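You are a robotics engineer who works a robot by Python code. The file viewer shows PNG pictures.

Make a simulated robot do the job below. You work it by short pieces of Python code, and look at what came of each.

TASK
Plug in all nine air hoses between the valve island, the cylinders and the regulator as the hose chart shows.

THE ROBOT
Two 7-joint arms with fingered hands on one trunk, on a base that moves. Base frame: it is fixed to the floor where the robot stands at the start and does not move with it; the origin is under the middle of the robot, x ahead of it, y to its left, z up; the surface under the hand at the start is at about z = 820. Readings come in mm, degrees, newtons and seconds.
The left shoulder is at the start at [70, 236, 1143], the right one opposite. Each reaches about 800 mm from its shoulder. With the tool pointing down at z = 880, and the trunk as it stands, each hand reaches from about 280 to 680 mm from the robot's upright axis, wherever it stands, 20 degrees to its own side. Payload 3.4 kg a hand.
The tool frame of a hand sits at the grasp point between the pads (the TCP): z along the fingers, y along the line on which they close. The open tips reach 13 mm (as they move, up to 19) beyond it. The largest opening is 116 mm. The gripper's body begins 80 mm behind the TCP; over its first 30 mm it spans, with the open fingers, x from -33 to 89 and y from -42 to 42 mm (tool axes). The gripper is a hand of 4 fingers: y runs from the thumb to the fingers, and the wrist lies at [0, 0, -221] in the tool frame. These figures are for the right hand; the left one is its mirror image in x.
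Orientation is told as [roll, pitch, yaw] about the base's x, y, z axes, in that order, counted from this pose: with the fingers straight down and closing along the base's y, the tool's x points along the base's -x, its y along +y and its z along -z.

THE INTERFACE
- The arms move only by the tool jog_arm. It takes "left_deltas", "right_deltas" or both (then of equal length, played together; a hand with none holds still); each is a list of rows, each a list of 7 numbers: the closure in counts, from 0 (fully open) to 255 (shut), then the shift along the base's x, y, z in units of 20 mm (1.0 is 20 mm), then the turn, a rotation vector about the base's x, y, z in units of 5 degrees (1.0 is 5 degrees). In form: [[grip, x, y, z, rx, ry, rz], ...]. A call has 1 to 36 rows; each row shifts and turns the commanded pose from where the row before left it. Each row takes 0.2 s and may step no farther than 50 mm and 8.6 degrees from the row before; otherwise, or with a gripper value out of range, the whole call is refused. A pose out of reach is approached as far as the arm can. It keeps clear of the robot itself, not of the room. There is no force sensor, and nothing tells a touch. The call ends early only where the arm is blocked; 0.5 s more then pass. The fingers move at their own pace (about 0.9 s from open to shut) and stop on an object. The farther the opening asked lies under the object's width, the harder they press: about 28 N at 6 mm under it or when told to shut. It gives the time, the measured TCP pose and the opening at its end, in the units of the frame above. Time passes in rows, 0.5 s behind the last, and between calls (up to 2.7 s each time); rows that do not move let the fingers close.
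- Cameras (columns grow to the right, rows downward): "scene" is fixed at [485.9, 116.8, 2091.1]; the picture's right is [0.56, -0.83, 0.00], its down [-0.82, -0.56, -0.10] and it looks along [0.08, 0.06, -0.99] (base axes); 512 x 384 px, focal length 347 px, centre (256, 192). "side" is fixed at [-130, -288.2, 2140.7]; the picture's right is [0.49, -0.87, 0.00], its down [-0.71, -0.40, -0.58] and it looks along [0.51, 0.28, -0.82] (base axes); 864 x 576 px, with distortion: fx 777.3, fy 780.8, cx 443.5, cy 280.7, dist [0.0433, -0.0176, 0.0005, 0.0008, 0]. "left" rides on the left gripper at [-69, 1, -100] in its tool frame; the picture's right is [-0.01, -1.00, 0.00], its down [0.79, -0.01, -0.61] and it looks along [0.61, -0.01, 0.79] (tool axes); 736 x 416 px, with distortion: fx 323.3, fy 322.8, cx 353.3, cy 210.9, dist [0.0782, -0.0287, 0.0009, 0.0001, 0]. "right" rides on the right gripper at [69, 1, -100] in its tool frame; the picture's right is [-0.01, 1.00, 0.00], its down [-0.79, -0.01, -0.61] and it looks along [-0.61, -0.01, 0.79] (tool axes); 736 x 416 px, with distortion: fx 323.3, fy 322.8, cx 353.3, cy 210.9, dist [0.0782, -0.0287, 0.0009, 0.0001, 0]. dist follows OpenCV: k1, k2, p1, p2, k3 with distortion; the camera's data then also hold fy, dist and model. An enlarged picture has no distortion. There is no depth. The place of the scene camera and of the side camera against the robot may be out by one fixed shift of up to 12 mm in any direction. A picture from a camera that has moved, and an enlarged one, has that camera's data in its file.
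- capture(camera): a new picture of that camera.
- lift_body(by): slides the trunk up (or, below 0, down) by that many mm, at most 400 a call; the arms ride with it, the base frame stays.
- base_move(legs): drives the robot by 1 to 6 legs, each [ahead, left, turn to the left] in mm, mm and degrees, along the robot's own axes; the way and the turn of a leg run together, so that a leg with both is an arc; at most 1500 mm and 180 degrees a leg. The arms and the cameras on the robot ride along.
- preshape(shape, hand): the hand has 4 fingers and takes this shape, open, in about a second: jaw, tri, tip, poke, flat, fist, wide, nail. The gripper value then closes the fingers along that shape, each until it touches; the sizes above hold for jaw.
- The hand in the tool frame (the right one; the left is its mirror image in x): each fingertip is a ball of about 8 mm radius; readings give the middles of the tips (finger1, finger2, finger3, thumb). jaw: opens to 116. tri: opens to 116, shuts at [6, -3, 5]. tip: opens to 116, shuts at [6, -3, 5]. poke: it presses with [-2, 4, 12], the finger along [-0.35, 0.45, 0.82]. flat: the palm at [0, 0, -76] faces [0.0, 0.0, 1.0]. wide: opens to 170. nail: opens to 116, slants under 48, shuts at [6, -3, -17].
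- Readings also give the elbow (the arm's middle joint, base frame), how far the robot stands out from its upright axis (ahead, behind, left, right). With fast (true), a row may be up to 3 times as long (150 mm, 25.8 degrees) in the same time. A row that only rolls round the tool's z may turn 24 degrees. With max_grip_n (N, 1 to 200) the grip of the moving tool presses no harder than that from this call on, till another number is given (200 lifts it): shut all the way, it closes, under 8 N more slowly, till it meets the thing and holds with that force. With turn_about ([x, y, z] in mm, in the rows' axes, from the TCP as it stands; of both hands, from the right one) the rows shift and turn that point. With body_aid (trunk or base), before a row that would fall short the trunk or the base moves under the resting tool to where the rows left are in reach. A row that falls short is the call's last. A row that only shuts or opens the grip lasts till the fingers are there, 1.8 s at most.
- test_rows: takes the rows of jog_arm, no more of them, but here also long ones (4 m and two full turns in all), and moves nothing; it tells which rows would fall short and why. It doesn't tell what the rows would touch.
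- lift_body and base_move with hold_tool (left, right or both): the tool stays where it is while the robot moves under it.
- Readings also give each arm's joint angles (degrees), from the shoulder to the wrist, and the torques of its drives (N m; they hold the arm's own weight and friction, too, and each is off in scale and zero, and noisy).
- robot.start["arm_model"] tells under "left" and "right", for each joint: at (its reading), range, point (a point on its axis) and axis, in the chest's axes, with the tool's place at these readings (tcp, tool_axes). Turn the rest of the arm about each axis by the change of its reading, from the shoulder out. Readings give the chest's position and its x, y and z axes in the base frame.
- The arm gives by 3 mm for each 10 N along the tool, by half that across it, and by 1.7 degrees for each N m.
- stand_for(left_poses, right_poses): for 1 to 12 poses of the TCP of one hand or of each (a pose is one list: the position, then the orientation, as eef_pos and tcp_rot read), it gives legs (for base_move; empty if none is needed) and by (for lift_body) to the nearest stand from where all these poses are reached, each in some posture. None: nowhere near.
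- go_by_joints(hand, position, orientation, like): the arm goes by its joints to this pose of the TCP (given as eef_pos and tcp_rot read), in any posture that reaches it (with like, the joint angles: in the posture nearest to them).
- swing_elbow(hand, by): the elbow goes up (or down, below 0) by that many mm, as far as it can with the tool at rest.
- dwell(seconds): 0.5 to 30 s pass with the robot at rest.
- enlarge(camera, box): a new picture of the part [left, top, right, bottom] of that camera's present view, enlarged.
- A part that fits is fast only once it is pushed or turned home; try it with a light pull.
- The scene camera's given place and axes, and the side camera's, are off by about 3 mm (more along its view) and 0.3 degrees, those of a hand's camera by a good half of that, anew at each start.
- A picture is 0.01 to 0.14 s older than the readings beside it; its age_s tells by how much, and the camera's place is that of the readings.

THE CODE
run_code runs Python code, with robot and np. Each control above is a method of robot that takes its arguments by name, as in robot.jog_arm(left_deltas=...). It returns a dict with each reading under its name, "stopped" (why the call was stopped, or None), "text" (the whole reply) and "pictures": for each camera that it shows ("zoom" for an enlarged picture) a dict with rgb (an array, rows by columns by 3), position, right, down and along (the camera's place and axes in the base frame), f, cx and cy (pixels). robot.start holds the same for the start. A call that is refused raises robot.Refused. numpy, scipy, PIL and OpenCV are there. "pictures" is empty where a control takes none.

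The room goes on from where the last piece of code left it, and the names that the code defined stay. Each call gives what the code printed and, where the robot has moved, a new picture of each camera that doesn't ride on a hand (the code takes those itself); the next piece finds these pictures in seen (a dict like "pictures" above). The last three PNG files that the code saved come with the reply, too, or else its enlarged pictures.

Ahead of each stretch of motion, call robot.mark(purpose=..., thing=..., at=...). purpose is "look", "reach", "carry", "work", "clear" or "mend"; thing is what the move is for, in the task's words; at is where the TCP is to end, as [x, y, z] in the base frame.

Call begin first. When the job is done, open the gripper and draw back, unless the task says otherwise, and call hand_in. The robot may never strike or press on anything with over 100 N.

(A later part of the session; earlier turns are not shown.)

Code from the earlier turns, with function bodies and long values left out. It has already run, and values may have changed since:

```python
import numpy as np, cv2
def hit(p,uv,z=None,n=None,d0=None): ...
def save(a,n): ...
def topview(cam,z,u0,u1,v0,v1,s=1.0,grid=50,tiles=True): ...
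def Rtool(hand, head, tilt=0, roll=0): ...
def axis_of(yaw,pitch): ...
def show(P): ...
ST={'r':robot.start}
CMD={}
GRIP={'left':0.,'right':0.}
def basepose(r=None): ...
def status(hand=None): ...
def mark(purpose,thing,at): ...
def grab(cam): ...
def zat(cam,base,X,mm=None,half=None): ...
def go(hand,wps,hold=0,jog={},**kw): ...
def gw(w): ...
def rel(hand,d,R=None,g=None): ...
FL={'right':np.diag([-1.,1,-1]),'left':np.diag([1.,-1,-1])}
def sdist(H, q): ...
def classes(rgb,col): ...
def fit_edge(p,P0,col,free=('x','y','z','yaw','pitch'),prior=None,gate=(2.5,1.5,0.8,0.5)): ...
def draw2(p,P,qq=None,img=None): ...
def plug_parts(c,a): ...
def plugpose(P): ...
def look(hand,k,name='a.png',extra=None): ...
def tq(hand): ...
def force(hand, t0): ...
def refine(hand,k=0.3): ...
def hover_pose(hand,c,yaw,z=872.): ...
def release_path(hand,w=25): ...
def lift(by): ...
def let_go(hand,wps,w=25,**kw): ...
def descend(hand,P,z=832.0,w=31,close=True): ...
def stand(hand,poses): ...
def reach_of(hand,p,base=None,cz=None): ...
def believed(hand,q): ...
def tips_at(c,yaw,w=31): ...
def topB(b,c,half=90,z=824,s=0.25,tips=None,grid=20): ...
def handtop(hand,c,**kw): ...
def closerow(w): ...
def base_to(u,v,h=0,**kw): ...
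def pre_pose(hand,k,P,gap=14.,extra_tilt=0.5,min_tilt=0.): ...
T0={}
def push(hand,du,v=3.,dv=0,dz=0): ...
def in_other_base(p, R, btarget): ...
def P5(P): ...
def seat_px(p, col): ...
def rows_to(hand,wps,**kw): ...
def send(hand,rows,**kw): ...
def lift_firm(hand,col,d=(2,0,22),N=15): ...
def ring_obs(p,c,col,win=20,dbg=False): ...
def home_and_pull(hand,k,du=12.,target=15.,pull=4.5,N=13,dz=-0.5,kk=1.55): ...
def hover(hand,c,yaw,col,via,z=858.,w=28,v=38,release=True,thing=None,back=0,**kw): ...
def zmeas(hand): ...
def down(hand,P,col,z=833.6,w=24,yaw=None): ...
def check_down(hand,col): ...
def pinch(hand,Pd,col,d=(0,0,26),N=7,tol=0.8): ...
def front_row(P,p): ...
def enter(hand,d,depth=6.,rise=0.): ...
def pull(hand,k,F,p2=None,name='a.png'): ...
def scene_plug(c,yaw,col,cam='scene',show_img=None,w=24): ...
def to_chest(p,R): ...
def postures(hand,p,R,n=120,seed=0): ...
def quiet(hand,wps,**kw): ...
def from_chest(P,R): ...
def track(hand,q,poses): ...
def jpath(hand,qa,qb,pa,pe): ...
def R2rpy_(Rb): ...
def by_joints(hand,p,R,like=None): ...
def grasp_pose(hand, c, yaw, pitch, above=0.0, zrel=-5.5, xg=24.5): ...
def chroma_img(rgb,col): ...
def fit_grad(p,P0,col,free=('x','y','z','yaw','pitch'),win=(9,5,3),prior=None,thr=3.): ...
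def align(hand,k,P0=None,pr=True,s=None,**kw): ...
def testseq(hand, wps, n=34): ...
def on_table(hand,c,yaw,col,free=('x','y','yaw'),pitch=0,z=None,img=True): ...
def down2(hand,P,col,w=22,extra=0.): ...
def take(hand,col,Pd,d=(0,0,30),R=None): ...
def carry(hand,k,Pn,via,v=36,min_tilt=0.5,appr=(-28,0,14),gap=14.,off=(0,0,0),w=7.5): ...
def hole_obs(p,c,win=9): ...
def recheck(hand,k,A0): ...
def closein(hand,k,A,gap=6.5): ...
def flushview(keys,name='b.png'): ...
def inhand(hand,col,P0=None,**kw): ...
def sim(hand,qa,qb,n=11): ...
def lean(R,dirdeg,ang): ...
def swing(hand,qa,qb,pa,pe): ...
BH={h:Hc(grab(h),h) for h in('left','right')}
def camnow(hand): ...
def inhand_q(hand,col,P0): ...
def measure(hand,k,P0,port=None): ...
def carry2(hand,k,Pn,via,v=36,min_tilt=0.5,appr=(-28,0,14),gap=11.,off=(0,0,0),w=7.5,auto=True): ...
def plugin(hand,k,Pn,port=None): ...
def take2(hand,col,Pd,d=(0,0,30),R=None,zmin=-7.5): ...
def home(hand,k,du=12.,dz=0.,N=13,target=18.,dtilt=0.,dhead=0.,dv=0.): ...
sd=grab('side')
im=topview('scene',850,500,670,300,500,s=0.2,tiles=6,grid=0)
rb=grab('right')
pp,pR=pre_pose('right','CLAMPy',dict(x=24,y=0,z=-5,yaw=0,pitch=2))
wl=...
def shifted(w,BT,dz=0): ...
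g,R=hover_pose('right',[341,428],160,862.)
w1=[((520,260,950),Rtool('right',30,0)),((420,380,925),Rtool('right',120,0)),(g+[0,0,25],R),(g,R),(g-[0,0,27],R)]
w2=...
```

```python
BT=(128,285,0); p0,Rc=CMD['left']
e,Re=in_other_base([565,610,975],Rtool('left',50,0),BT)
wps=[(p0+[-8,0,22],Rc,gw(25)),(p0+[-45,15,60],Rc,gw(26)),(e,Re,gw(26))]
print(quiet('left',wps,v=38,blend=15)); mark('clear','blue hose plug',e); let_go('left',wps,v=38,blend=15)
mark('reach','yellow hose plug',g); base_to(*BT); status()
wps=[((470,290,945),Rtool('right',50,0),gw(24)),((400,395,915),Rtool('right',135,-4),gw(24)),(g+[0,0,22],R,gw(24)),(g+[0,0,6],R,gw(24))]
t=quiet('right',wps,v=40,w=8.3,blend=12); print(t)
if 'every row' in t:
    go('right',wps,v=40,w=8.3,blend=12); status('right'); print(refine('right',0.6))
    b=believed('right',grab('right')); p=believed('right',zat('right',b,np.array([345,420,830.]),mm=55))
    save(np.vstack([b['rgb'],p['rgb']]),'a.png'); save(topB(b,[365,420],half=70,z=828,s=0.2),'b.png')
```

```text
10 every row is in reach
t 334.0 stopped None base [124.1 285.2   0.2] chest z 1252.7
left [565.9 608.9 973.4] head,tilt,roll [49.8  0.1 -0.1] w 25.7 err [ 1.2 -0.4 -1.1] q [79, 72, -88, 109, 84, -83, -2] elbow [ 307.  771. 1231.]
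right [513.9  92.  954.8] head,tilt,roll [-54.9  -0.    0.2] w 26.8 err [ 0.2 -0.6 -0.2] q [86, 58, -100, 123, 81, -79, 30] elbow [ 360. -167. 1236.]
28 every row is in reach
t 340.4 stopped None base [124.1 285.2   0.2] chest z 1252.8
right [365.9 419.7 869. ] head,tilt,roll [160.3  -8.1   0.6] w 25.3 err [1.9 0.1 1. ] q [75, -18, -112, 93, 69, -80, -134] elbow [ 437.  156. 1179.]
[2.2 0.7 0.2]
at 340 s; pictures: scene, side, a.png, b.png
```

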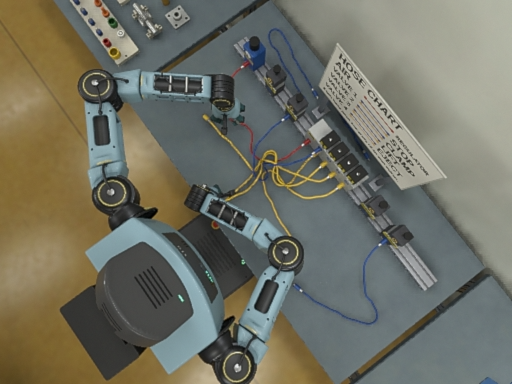

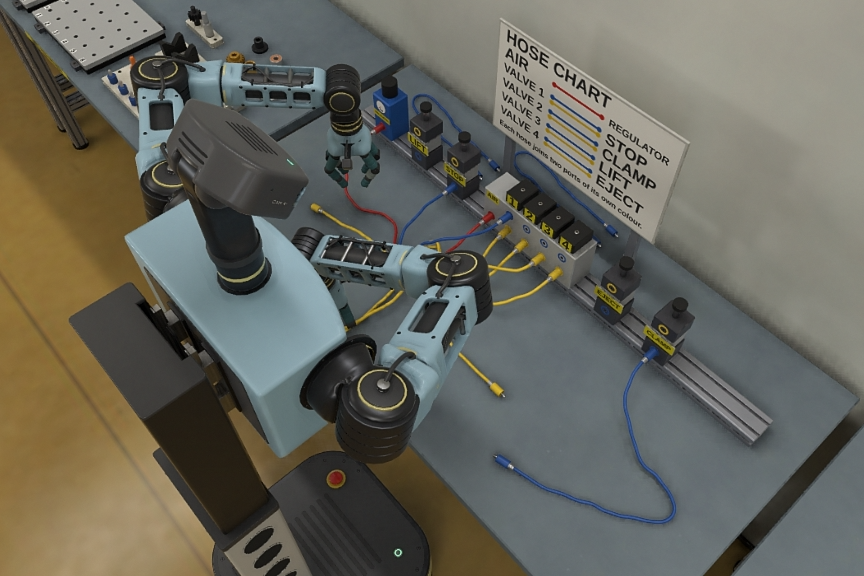

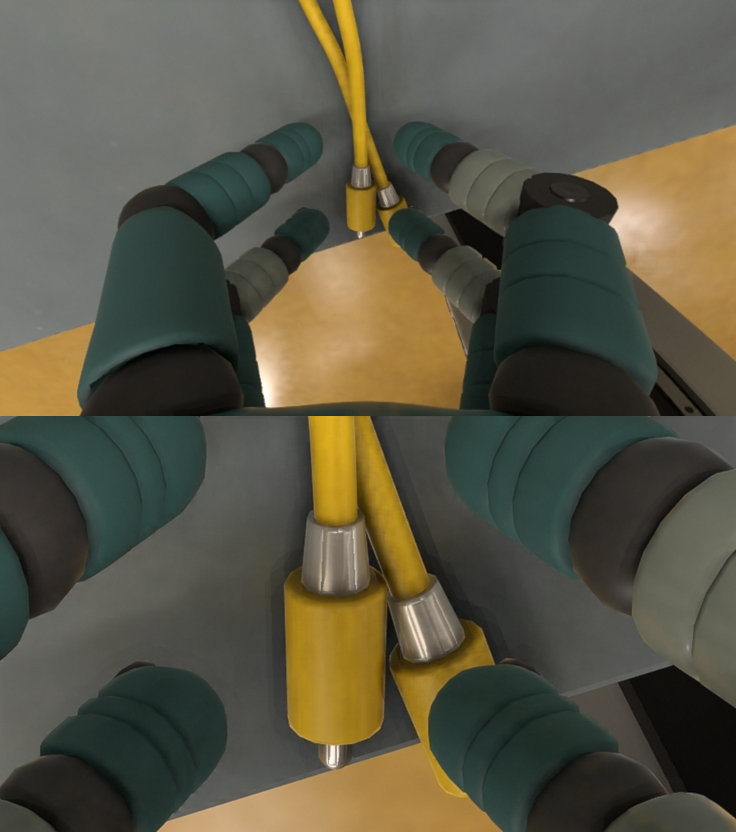

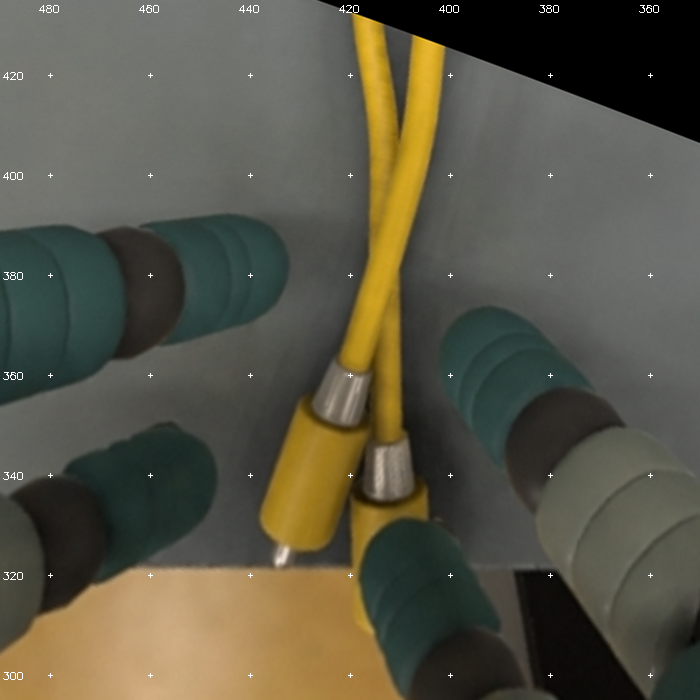

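```python
P1,qq=fit_grad(p,dict(x=340,y=427,z=828,yaw=160,pitch=0),'y',win=(12,6,3)); print(show(P1))
def hose_width(p,row,c0,c1,col='y'):
    C=chroma_img(p['rgb'],col)[row]; return C[c0:c1]
b=believed('right',grab('right'))
# height of the upper hose from its apparent width against the lower one
ph=believed('right',zat('right',b,np.array([405,409,830.]),mm=40)); save(np.vstack([draw2(p,P1,qq),ph['rgb']]),'a.png')
for row in(20,100,200,300,400):
    C=chroma_img(ph['rgb'],'y')[row]; m=C>45; e=np.flatnonzero(np.diff(m.astype(int))); 
    print(row,[(int(a),int(c),hit(ph,((a+c)/2,row),z=828).round(0).tolist(),round(float((c-a)/ph['f']*((hit(ph,((a+c)/2,row),z=828)-ph['position'])@ph['along'])),2)) for a,c in zip(e[::2],e[1::2])])
a=axis_of(160,0); TILT=-8
g1,R1=hover_pose('right',np.array([P1['x'],P1['y'],0])-a*23,163,837.5)
g2,R2=hover_pose('right',[380,452],150,838.); TILT=-2; g3,R3=hover_pose('right',[360,463],150,833.5)
print(testseq('right',[(g1,R1),(g1+[0,0,14],R1),(g2+[0,0,14],R2),(g2,R2),(g3+[0,0,25],R3),(g3,R3),(g3+[8,0,35],R3)]+w2[1:]))
```

```text
{'x': 341.96, 'y': 426.59, 'z': 829.11, 'yaw': 160.65, 'pitch': -1.96, 'rms': 0.04, 'n': 248.0}
20 [(201, 268, [426.0, 416.0, 828.0], 6.81), (316, 384, [422.0, 405.0, 828.0], 6.91)]
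100 [(245, 310, [418.0, 415.0, 828.0], 6.79), (337, 402, [414.0, 406.0, 828.0], 6.79)]
200 [(296, 417, [406.0, 410.0, 828.0], 13.09)]
300 [(335, 425, [396.0, 411.0, 828.0], 10.1)]
400 [(370, 430, [384.0, 413.0, 828.0], 6.99)]
26 every row is in reach
at 340 s; pictures: scene, side, a.png
```

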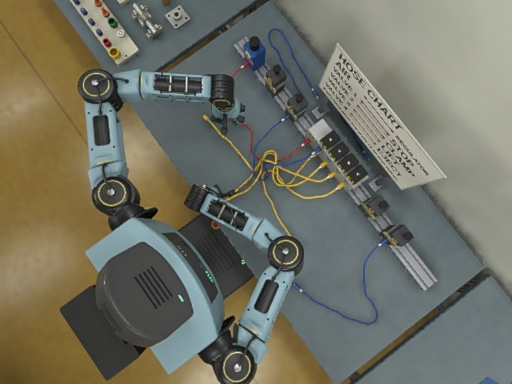

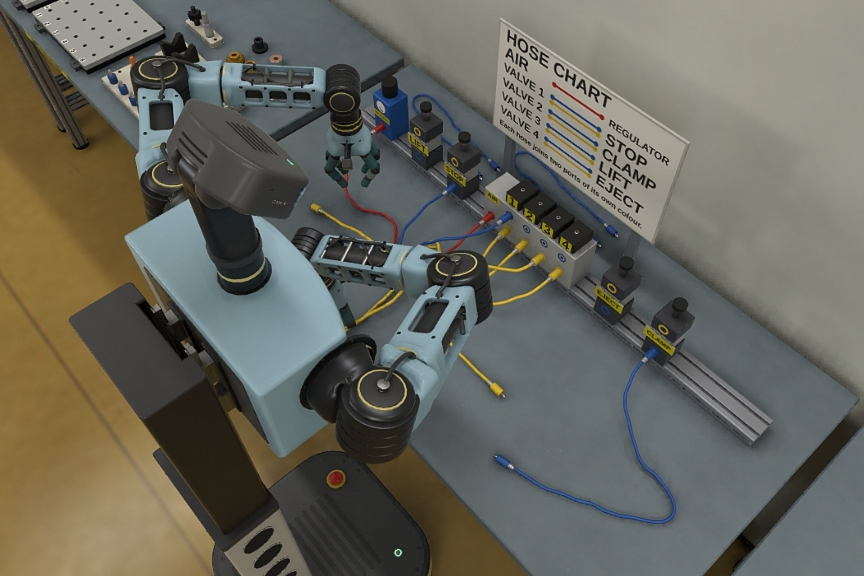

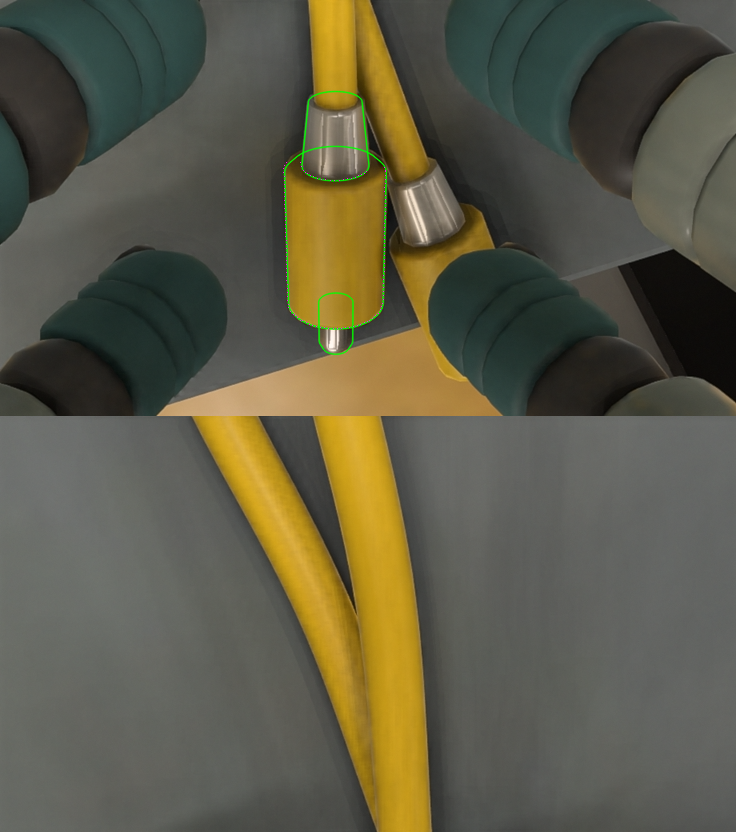

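```python
TILT=-2
g1,R1=hover_pose('right',np.array([P1['x'],P1['y'],0])-a*24,163.5,835.5); print(g1)
mark('reach','yellow hose',g1); T0['right']=tq('right')
rows=rows_to('right',[(g1+[0,0,16],R1,gw(22)),(g1,R1,gw(22))],v=13,ease=False,blend=4)
send('right',rows); status('right'); im0=grab('right')['rgb']
send('right',[[255.,0,0,0,0,0,0]],max_grip_n=5); print(ST['r']['right_fingertips'],force('right',T0['right']))
save(np.vstack([im0,grab('right')['rgb']]),'a.png')
```

```text
[387.99892942 411.42118158 835.5       ]
t 341.8 stopped None base [124.1 285.2   0.2] chest z 1252.8
right [389.5 410.6 836.2] head,tilt,roll [163.5  -1.9   0.4] w 22.3 err [ 1.5 -0.9  0.7] q [72, -12, -113, 89, 70, -73, -145] elbow [ 442.  135. 1161.]
[[19.5, 9.8, 6.3], [-18.9, 12.2, 6.9], [-18.4, -9.1, 7.3], [19.2, -10.4, 6.4]] [-0.4 -0.5 -0.7]
at 344 s; pictures: scene, side, a.png
```

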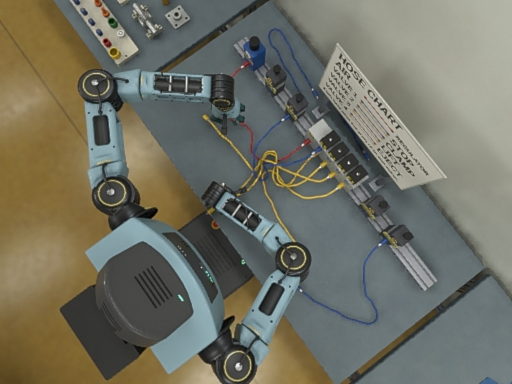

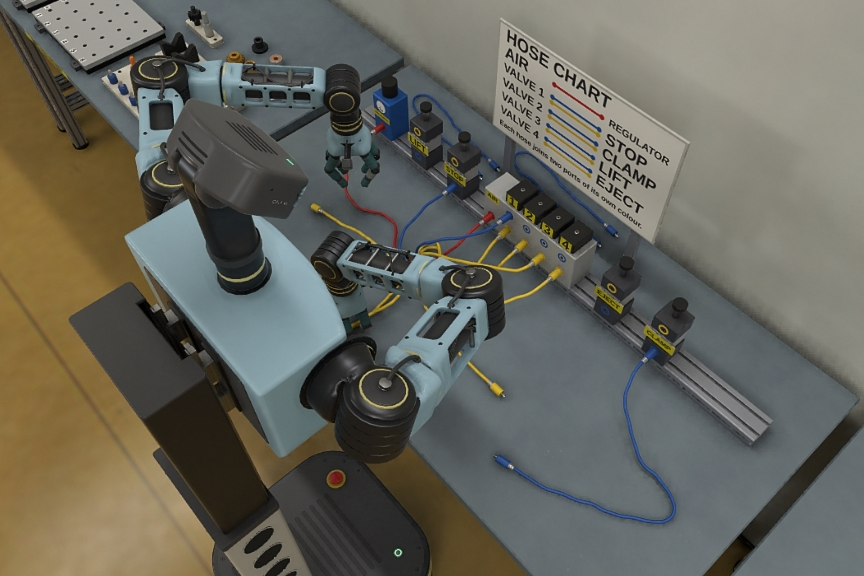

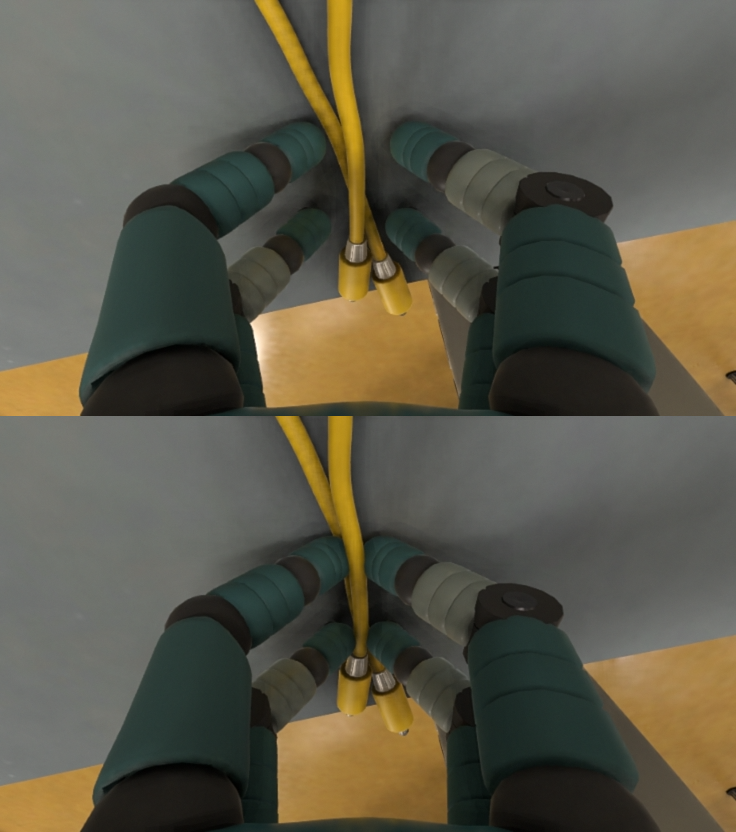

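```python
mark('carry','yellow hose',CMD['right'][0]+[0,40,10])
go('right',[rel('right',[0,4,14])],v=8,ease=False); print(ST['r']['right_fingertips'])
b=grab('right'); pz=zat('right',BH['right'],np.array([15.,0,-7]),mm=62); save(np.vstack([b['rgb'],pz['rgb']]),'a.png')
```

```text
[[19.0, 7.3, 4.4], [-19.0, 10.3, 6.4], [-18.7, -9.0, 5.6], [18.6, -7.5, 6.3]]
at 345 s; pictures: scene, side, a.png
```

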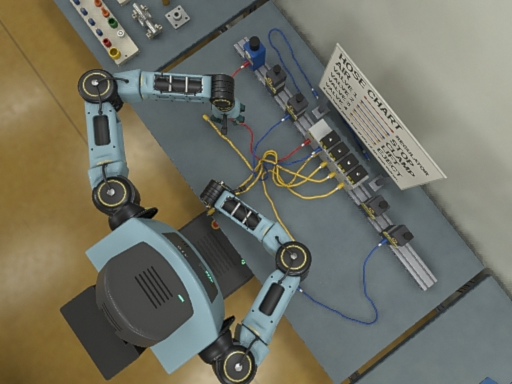

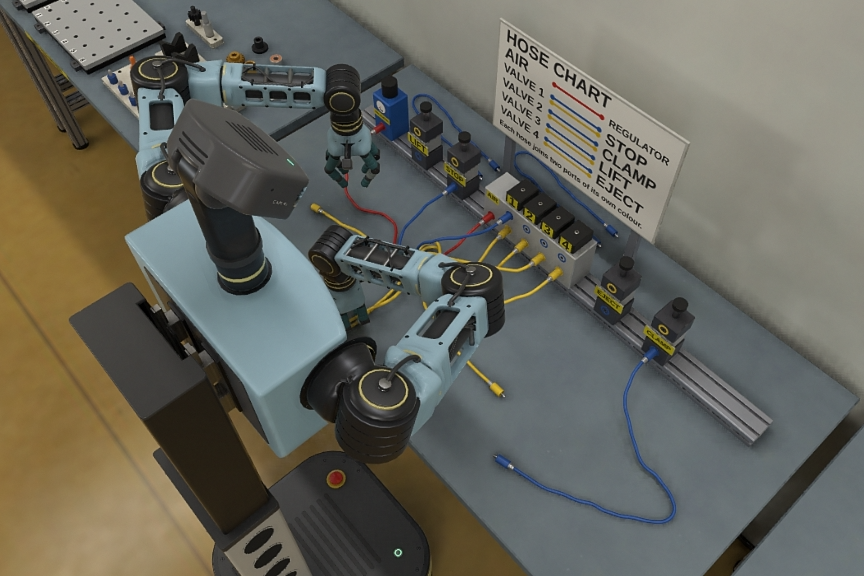

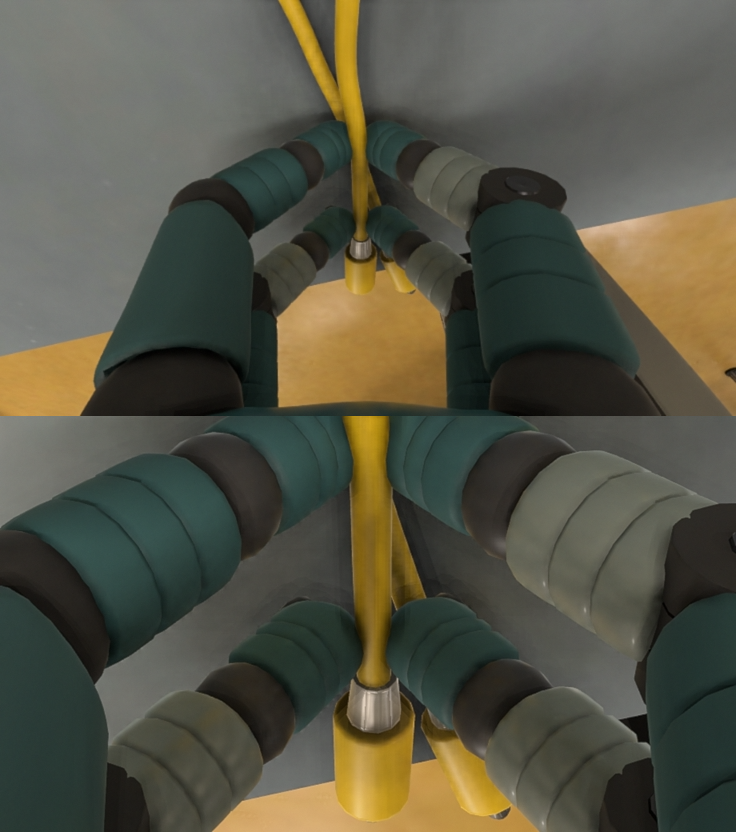

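```python
Rn=Rtool('right',152,-2); e=np.array([396,448,835.])
rows=rows_to('right',[(e+[0,-8,13],Rn),(e,Rn)],v=16,ease=False,blend=4)+[closerow(24)]; GRIP['right']=gw(24)
rows+=rows_to('right',[(e+axis_of(152,0)*3+[0,0,12],Rn),(e+axis_of(152,0)*20+[0,0,20],Rn)],v=14,ease=False,blend=4)
print(robot.test_rows(right_deltas=rows)['text'].split('\n')[0]); send('right',rows); status('right'); print(refine('right',0.6))
c=e+axis_of(152,0)*48
P=on_table('right',c,152,'y')
```

```text
every row is in reach
t 347.3 stopped None base [124.1 285.2   0.2] chest z 1252.8
right [379.9 456.9 852.6] head,tilt,roll [152.2  -1.9   0.2] w 25.0 err [ 1.5 -0.5 -2.4] q [70, -21, -109, 80, 72, -77, -136] elbow [ 422.  173. 1161.]
[ 1.8  1.  -2.2]
plug {'x': 351.43, 'y': 455.49, 'z': 828.0, 'yaw': 145.66, 'pitch': 0.0, 'rms': 0.09, 'n': 237.0} 
free {'x': 352.54, 'y': 455.08, 'z': 829.41, 'yaw': 146.21, 'pitch': -1.64, 'rms': 0.04, 'n': 259.0}
at 347 s; pictures: scene, side, a.png
```

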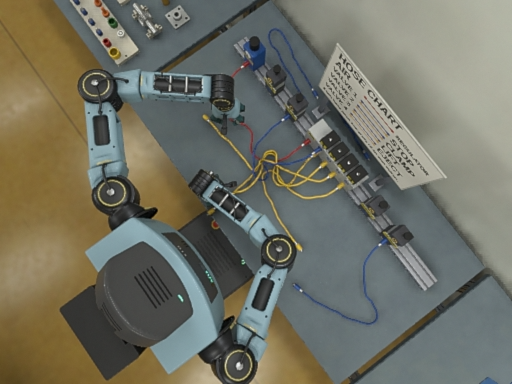

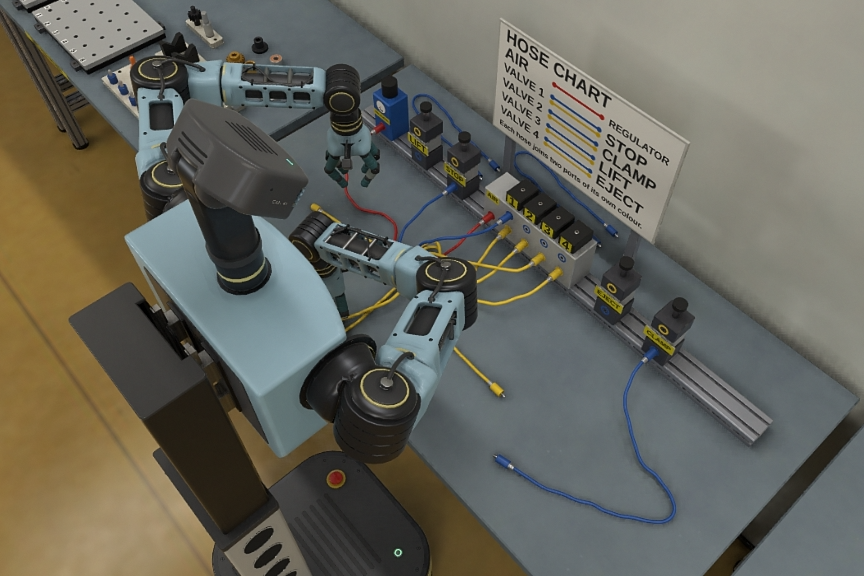

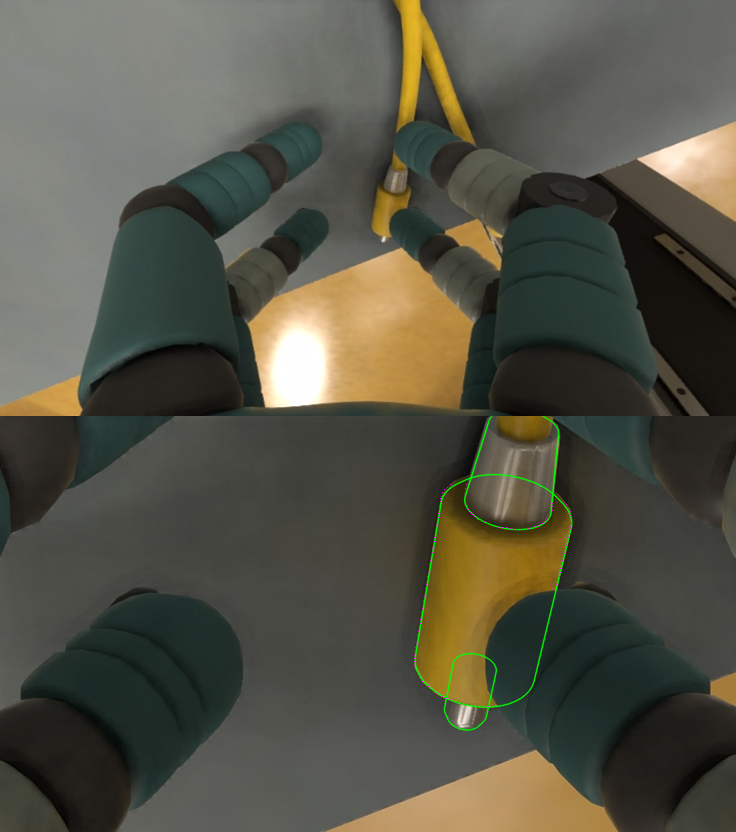

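```python
b=believed('right',grab('right')); save(topB(b,[375,435],half=70,z=825,s=0.2,tips=tips_at([P['free']['x'],P['free']['y']],146,22)),'b.png')
```

```text
at 347 s; pictures: b.png
```

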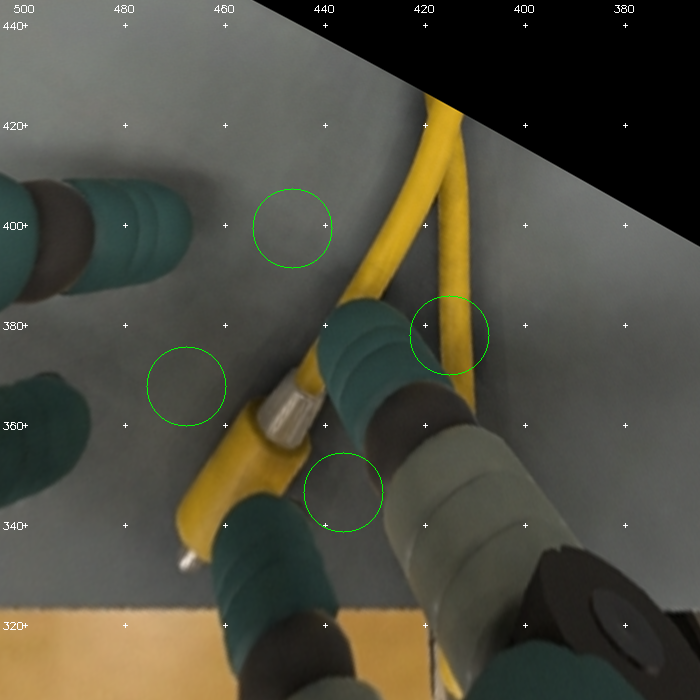

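```python
TILT=-2; Fr=P['free']; g,R=hover_pose('right',[Fr['x'],Fr['y']],149,834.0); lat=np.array([0.515,0.857,0])
mark('reach','yellow hose plug',g+lat*12); T0['right']=tq('right')
wps=[(g+[0,0,17],R,gw(21)),(g+[0,0,7],R),(g+lat*14+[0,0,6.5],R),(g+lat*13+[0,0,0],R)]
print(quiet('right',wps,v=8,ease=False,blend=2)); go('right',wps,v=8,ease=False,blend=2)
Pd=check_down('right','y'); status('right')
```

```text
6 every row is in reach
down {'x': 26.18, 'y': 3.07, 'z': -4.92, 'yaw': -2.38, 'pitch': 0.39, 'rms': 0.04, 'n': 333.0} z 835.1 F [ 0.6  0.6 -2.5]
t 349.3 stopped None base [124.1 285.2   0.2] chest z 1252.7
right [379.3 453.9 835. ] head,tilt,roll [149.2  -1.8   0.4] w 22.0 err [-0.9  0.3  1. ] q [68, -20, -111, 78, 70, -76, -134] elbow [ 419.  168. 1149.]
at 350 s; pictures: scene, side, a.png
```

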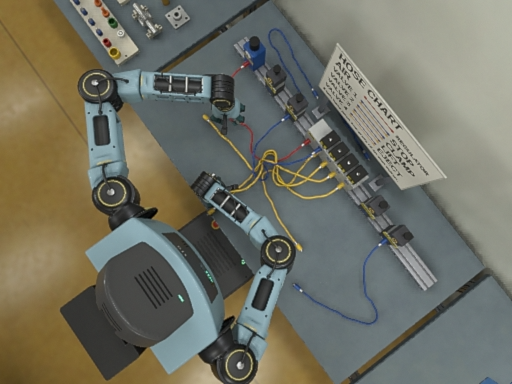

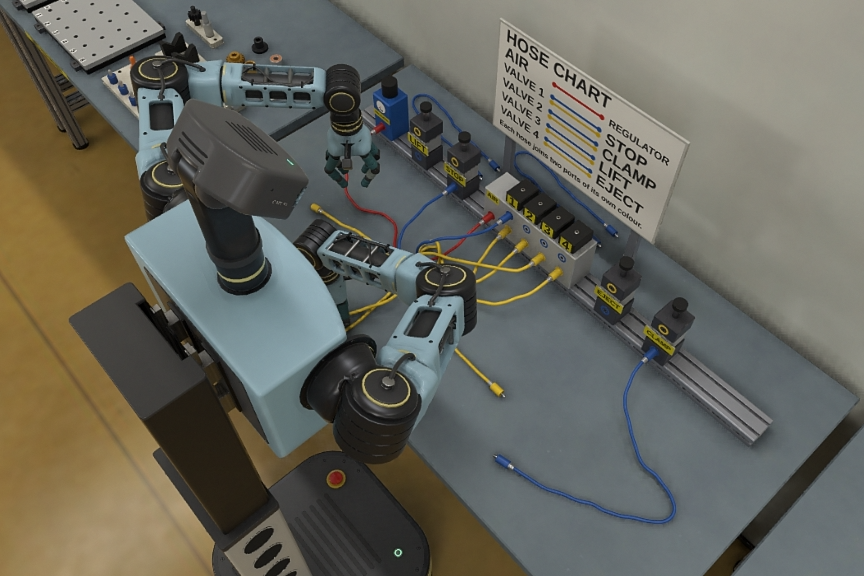

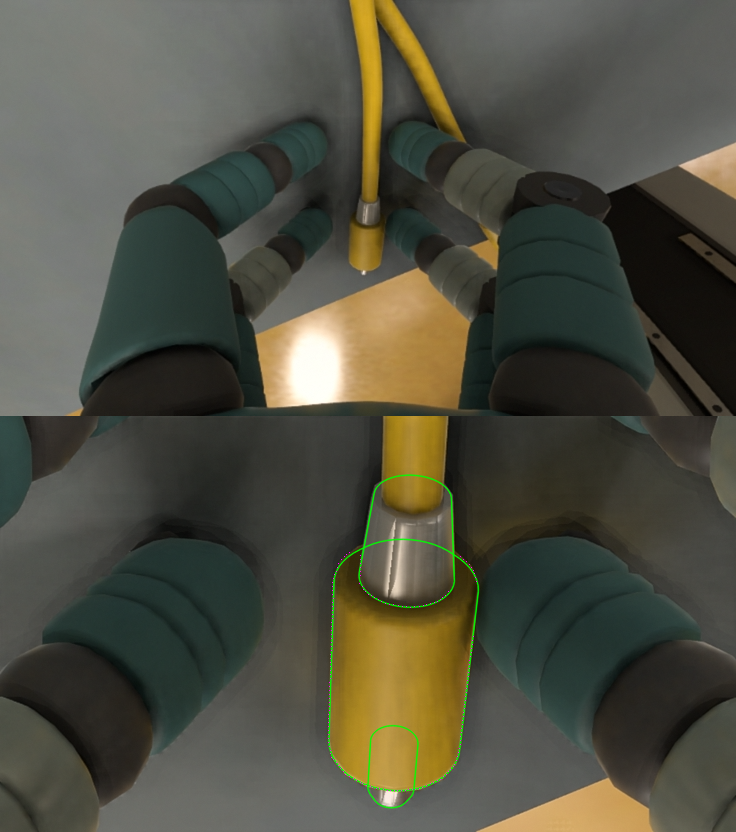

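```python
M=CMD['right'][1]@FL['right']; g=CMD['right'][0]; R=CMD['right'][1]
pp,pR=pre_pose('right','CLAMPy',dict(x=24,y=0,z=-5,yaw=0,pitch=2))
via1=[((430,400,935),Rtool('right',120,0)),((490,260,975),Rtool('right',55,0))]; via2=[((590,50,985),Rtool('right',-5,0))]
t=testseq('right',[(g+[5,-3,30],R)]+via1+via2+[(pp+[-28,0,14],pR),(pp,pR),(pp+[24,0,0],pR)]); print(t)
if 'every row' in t:
    go('right',[rel('right',M@np.array([1.3,2.2,0]))],ease=False)
    Pn=take2('right','y',Pd,d=(5,-3,30))
    if Pn:
        mark('carry','yellow hose plug',pp); T0['right']=tq('right'); go('right',via1,v=32,blend=20); status('right')
        Pn,p,qq=inhand_q('right','y',Pn); print(show(Pn)); save(draw2(p,Pn,qq),'a.png')
```

```text
23 every row is in reach
closed [[19.3, 9.6, 5.1], [-19.0, 13.6, 4.8], [-19.3, -13.6, 5.1], [19.3, -8.9, 6.3]]
lifted {'x': 24.16, 'y': 0.16, 'z': -5.1, 'yaw': -1.14, 'pitch': 1.46, 'rms': 0.09, 'n': 265.0}
t 356.4 stopped None base [124.1 285.2   0.2] chest z 1253.3
right [489.3 258.8 974.6] head,tilt,roll [55.1 -0.2  0.4] w 1.8 err [-0.7 -1.2 -0.4] q [76, 26, -87, 114, 78, -92, -58] elbow [ 444.  -45. 1196.]
{'x': 24.0, 'y': 0.27, 'z': -5.29, 'yaw': -1.37, 'pitch': -1.08, 'rms': 0.07, 'n': 220.0}
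at 356 s; pictures: scene, side, a.png
```

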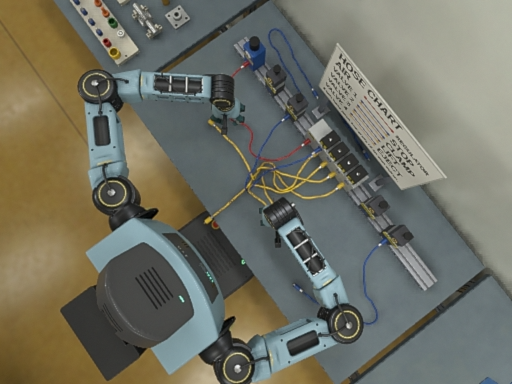

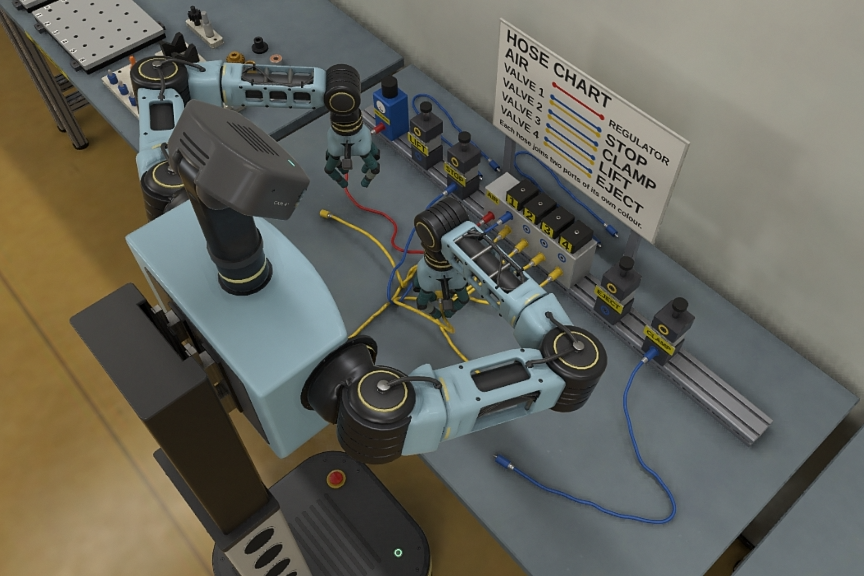

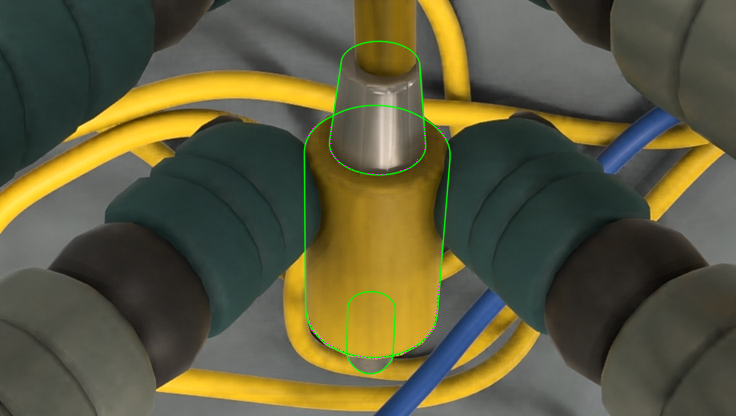

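```python
A=carry2('right','CLAMPy',Pn,[((545,130,985),Rtool('right',10,0)),((615,20,985),Rtool('right',-12,0.5))],v=28,min_tilt=0.)
```

```text
t 360.6 stopped None base [124.1 285.2   0.2] chest z 1252.9
right [698.1 -36.  959.6] head,tilt,roll [1.4 1.5 0. ] w 0.0 err [-0.3 -2.1  1.5] q [76, 46, -81, 69, 81, -84, -69] elbow [ 399. -126. 1206.]
plug {'x': 22.41, 'y': -0.49, 'z': -17.27, 'yaw': -1.52, 'pitch': -19.51, 'rms': 0.09, 'n': 187.0} axis [ -0.2 -18.1]
port [752.3 -35.7 954.2] scales [1.0, np.float64(0.973), np.float64(0.986)] d [11.69  0.6  17.98] t 360.6
at 361 s; pictures: scene, side, a.png
```

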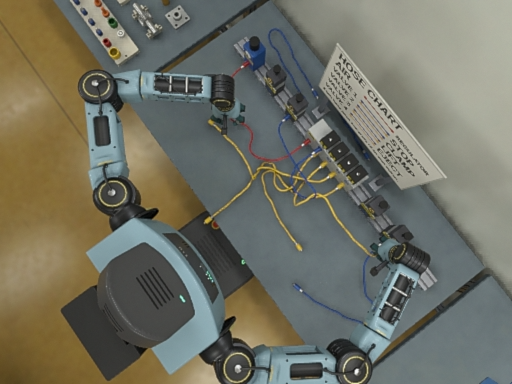

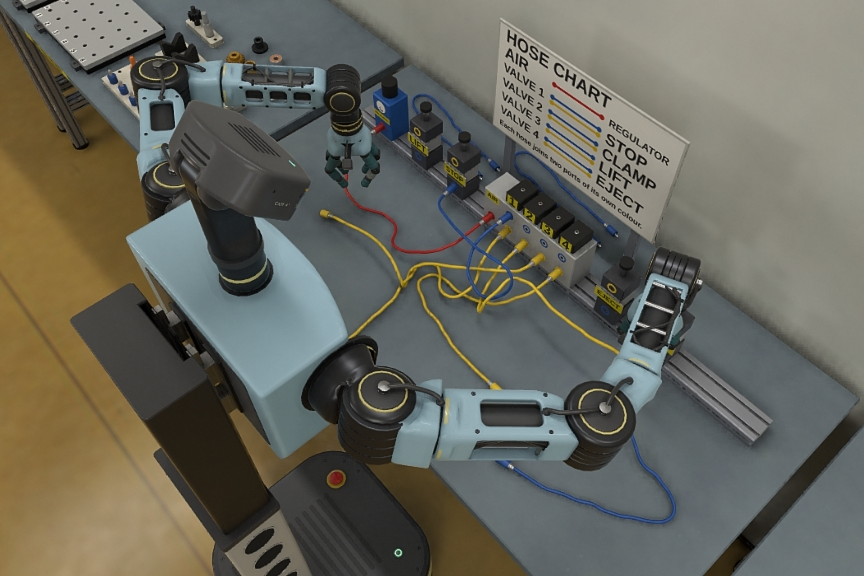

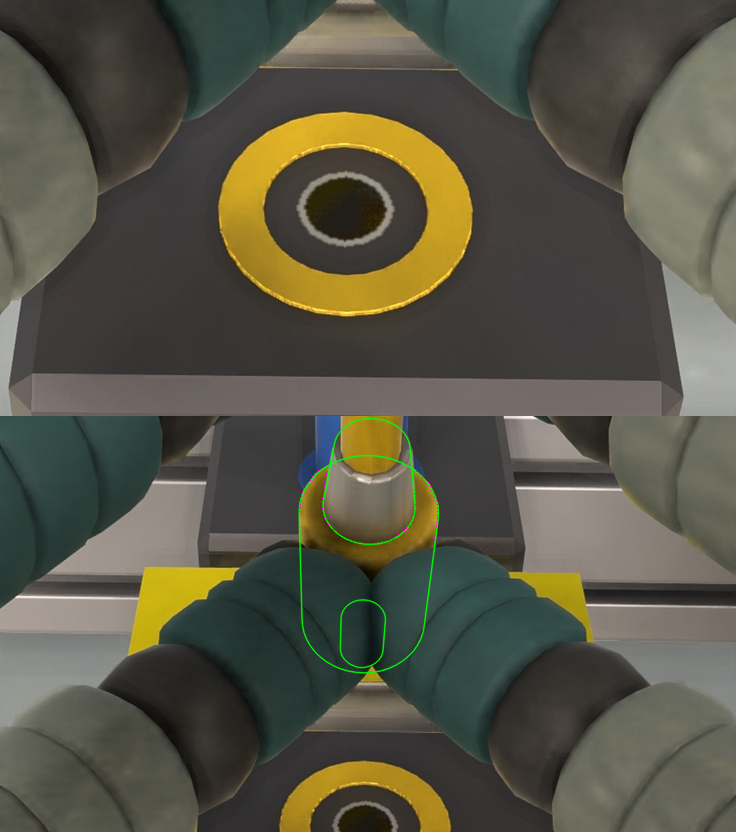

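```python
e=np.array([632,5,846.]); Rn=Rtool('right',-68,-3)
wps=[((672,-28,935),Rtool('right',-15,0)),((640,0,880),Rtool('right',-55,-2)),(e,Rn)]
print(quiet('right',wps,v=25,blend=10)); mark('mend','yellow hose plug',e)
rows=rows_to('right',wps,v=25,blend=10)+[closerow(26)]; GRIP['right']=gw(26)
rows+=rows_to('right',[(e+[0,0,14],Rn)],v=14,ease=False)
send('right',rows); status('right'); print(refine('right',0.6))
b=believed('right',grab('right')); save(b['rgb'],'a.png'); save(topB(b,[635,0],half=80,z=828,s=0.25),'b.png')
im=topview('scene',828,250,800,-150,760,s=0.75,tiles=5); save(im,'top.png')
```

```text
11 every row is in reach
t 364.7 stopped None base [124.1 285.2   0.2] chest z 1253.4
right [631.3   3.6 861. ] head,tilt,roll [-68.1  -3.1   0.4] w 25.4 err [-0.7 -1.4  1. ] q [62, 50, -81, 82, 77, -75, 10] elbow [ 374. -142. 1166.]
[-0.7 -1.5  0.5]
at 365 s; pictures: scene, side, a.png, b.png, top.png
```

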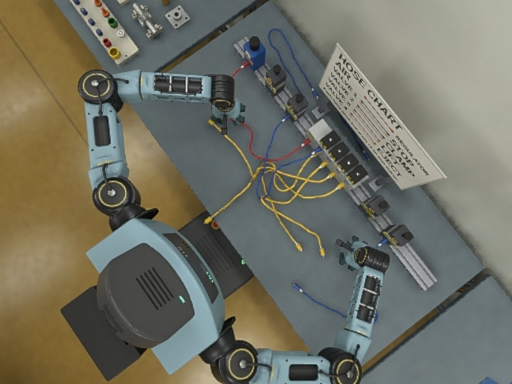

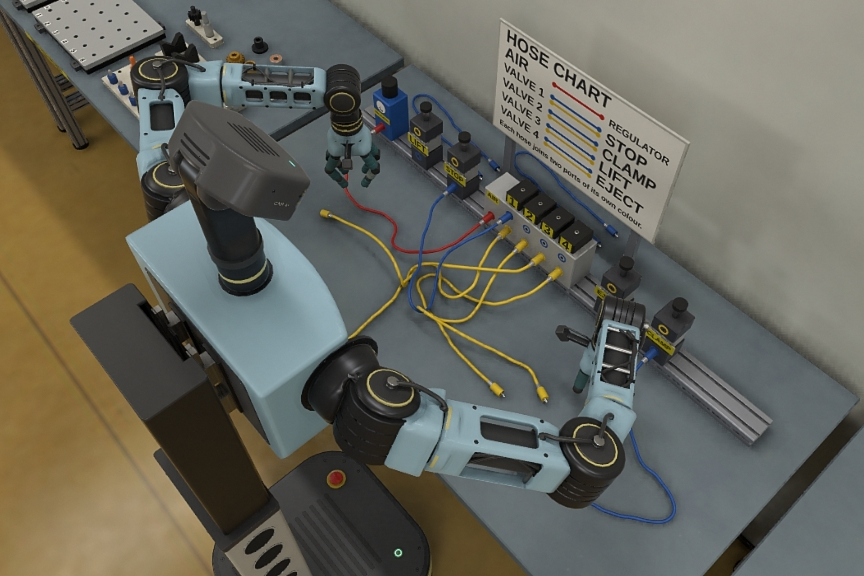

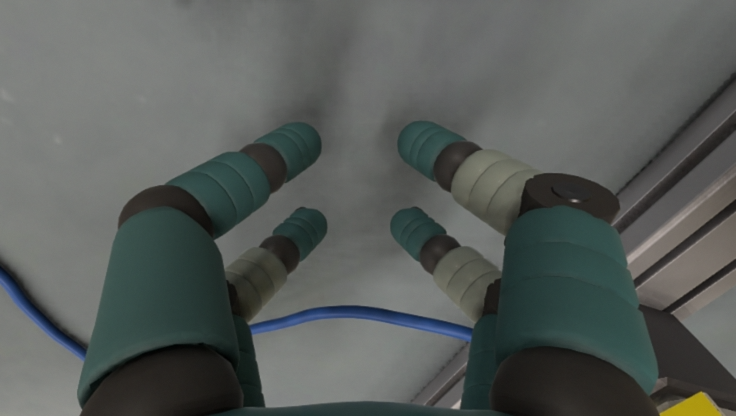

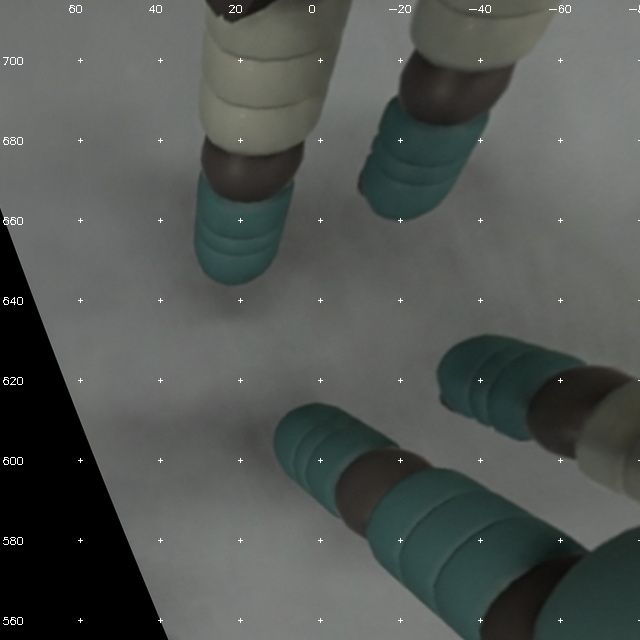

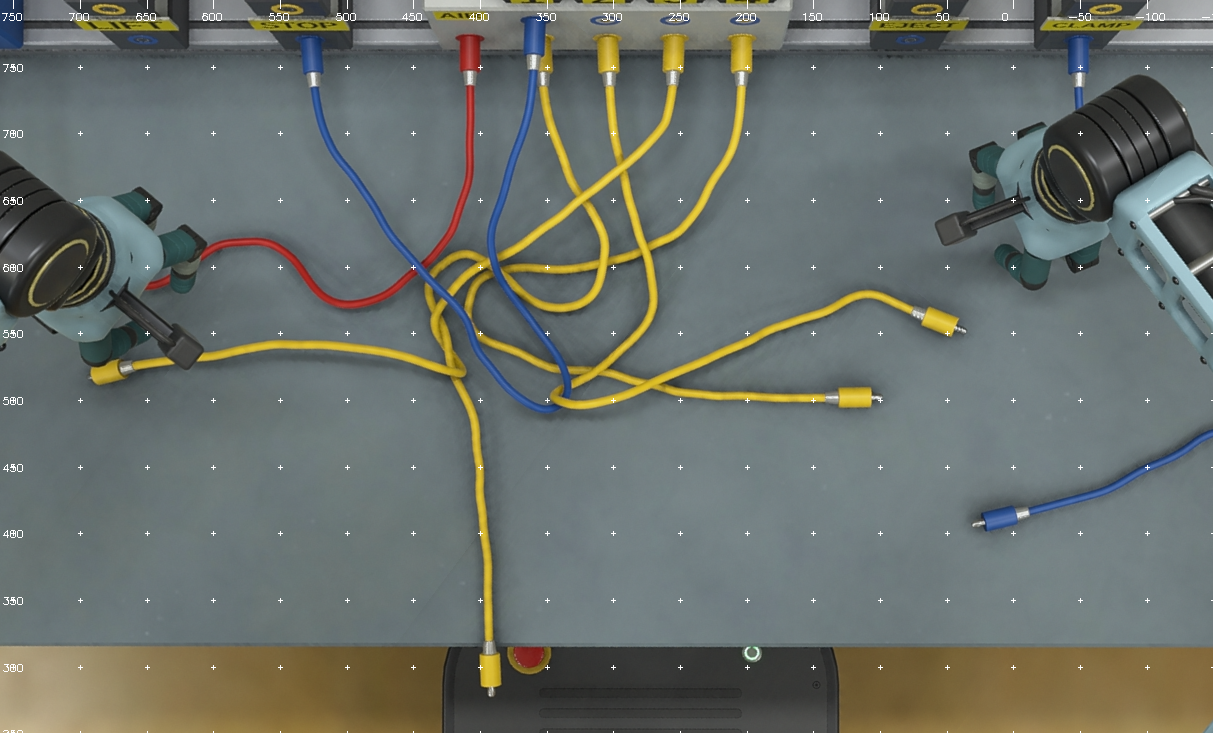

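```python
Ps=scene_plug([560,55],-112,'y'); TILT=-2
g,R=hover_pose('right',[Ps['x'],Ps['y']],Ps['yaw'],858.)
wps=[((610,35,878),Rtool('right',-85,-2),gw(26)),(g+[0,0,8],R,gw(26)),(g,R,gw(26))]
print(quiet('right',wps,v=25,blend=8)); mark('mend','yellow hose plug',g); go('right',wps,v=25,blend=8); print(refine('right',0.6))
P=on_table('right',[Ps['x'],Ps['y']],Ps['yaw'],'y')
flushview(['air','y1','y2','y3','y4','b1','STOPb'])
```

```text
scene {'x': 559.09, 'y': 55.35, 'z': 828.0, 'yaw': -111.29, 'pitch': 0.0, 'r': 7.5, 'L': 23.7, 'rms': 0.3}
8 every row is in reach
[-0.9 -1.   0.7]
plug {'x': 557.43, 'y': 55.7, 'z': 828.0, 'yaw': -113.35, 'pitch': 0.0, 'rms': 0.09, 'n': 242.0} 
free {'x': 557.98, 'y': 56.95, 'z': 829.71, 'yaw': -112.8, 'pitch': 1.2, 'rms': 0.08, 'n': 282.0}
at 367 s; pictures: scene, side, a.png, b.png
```

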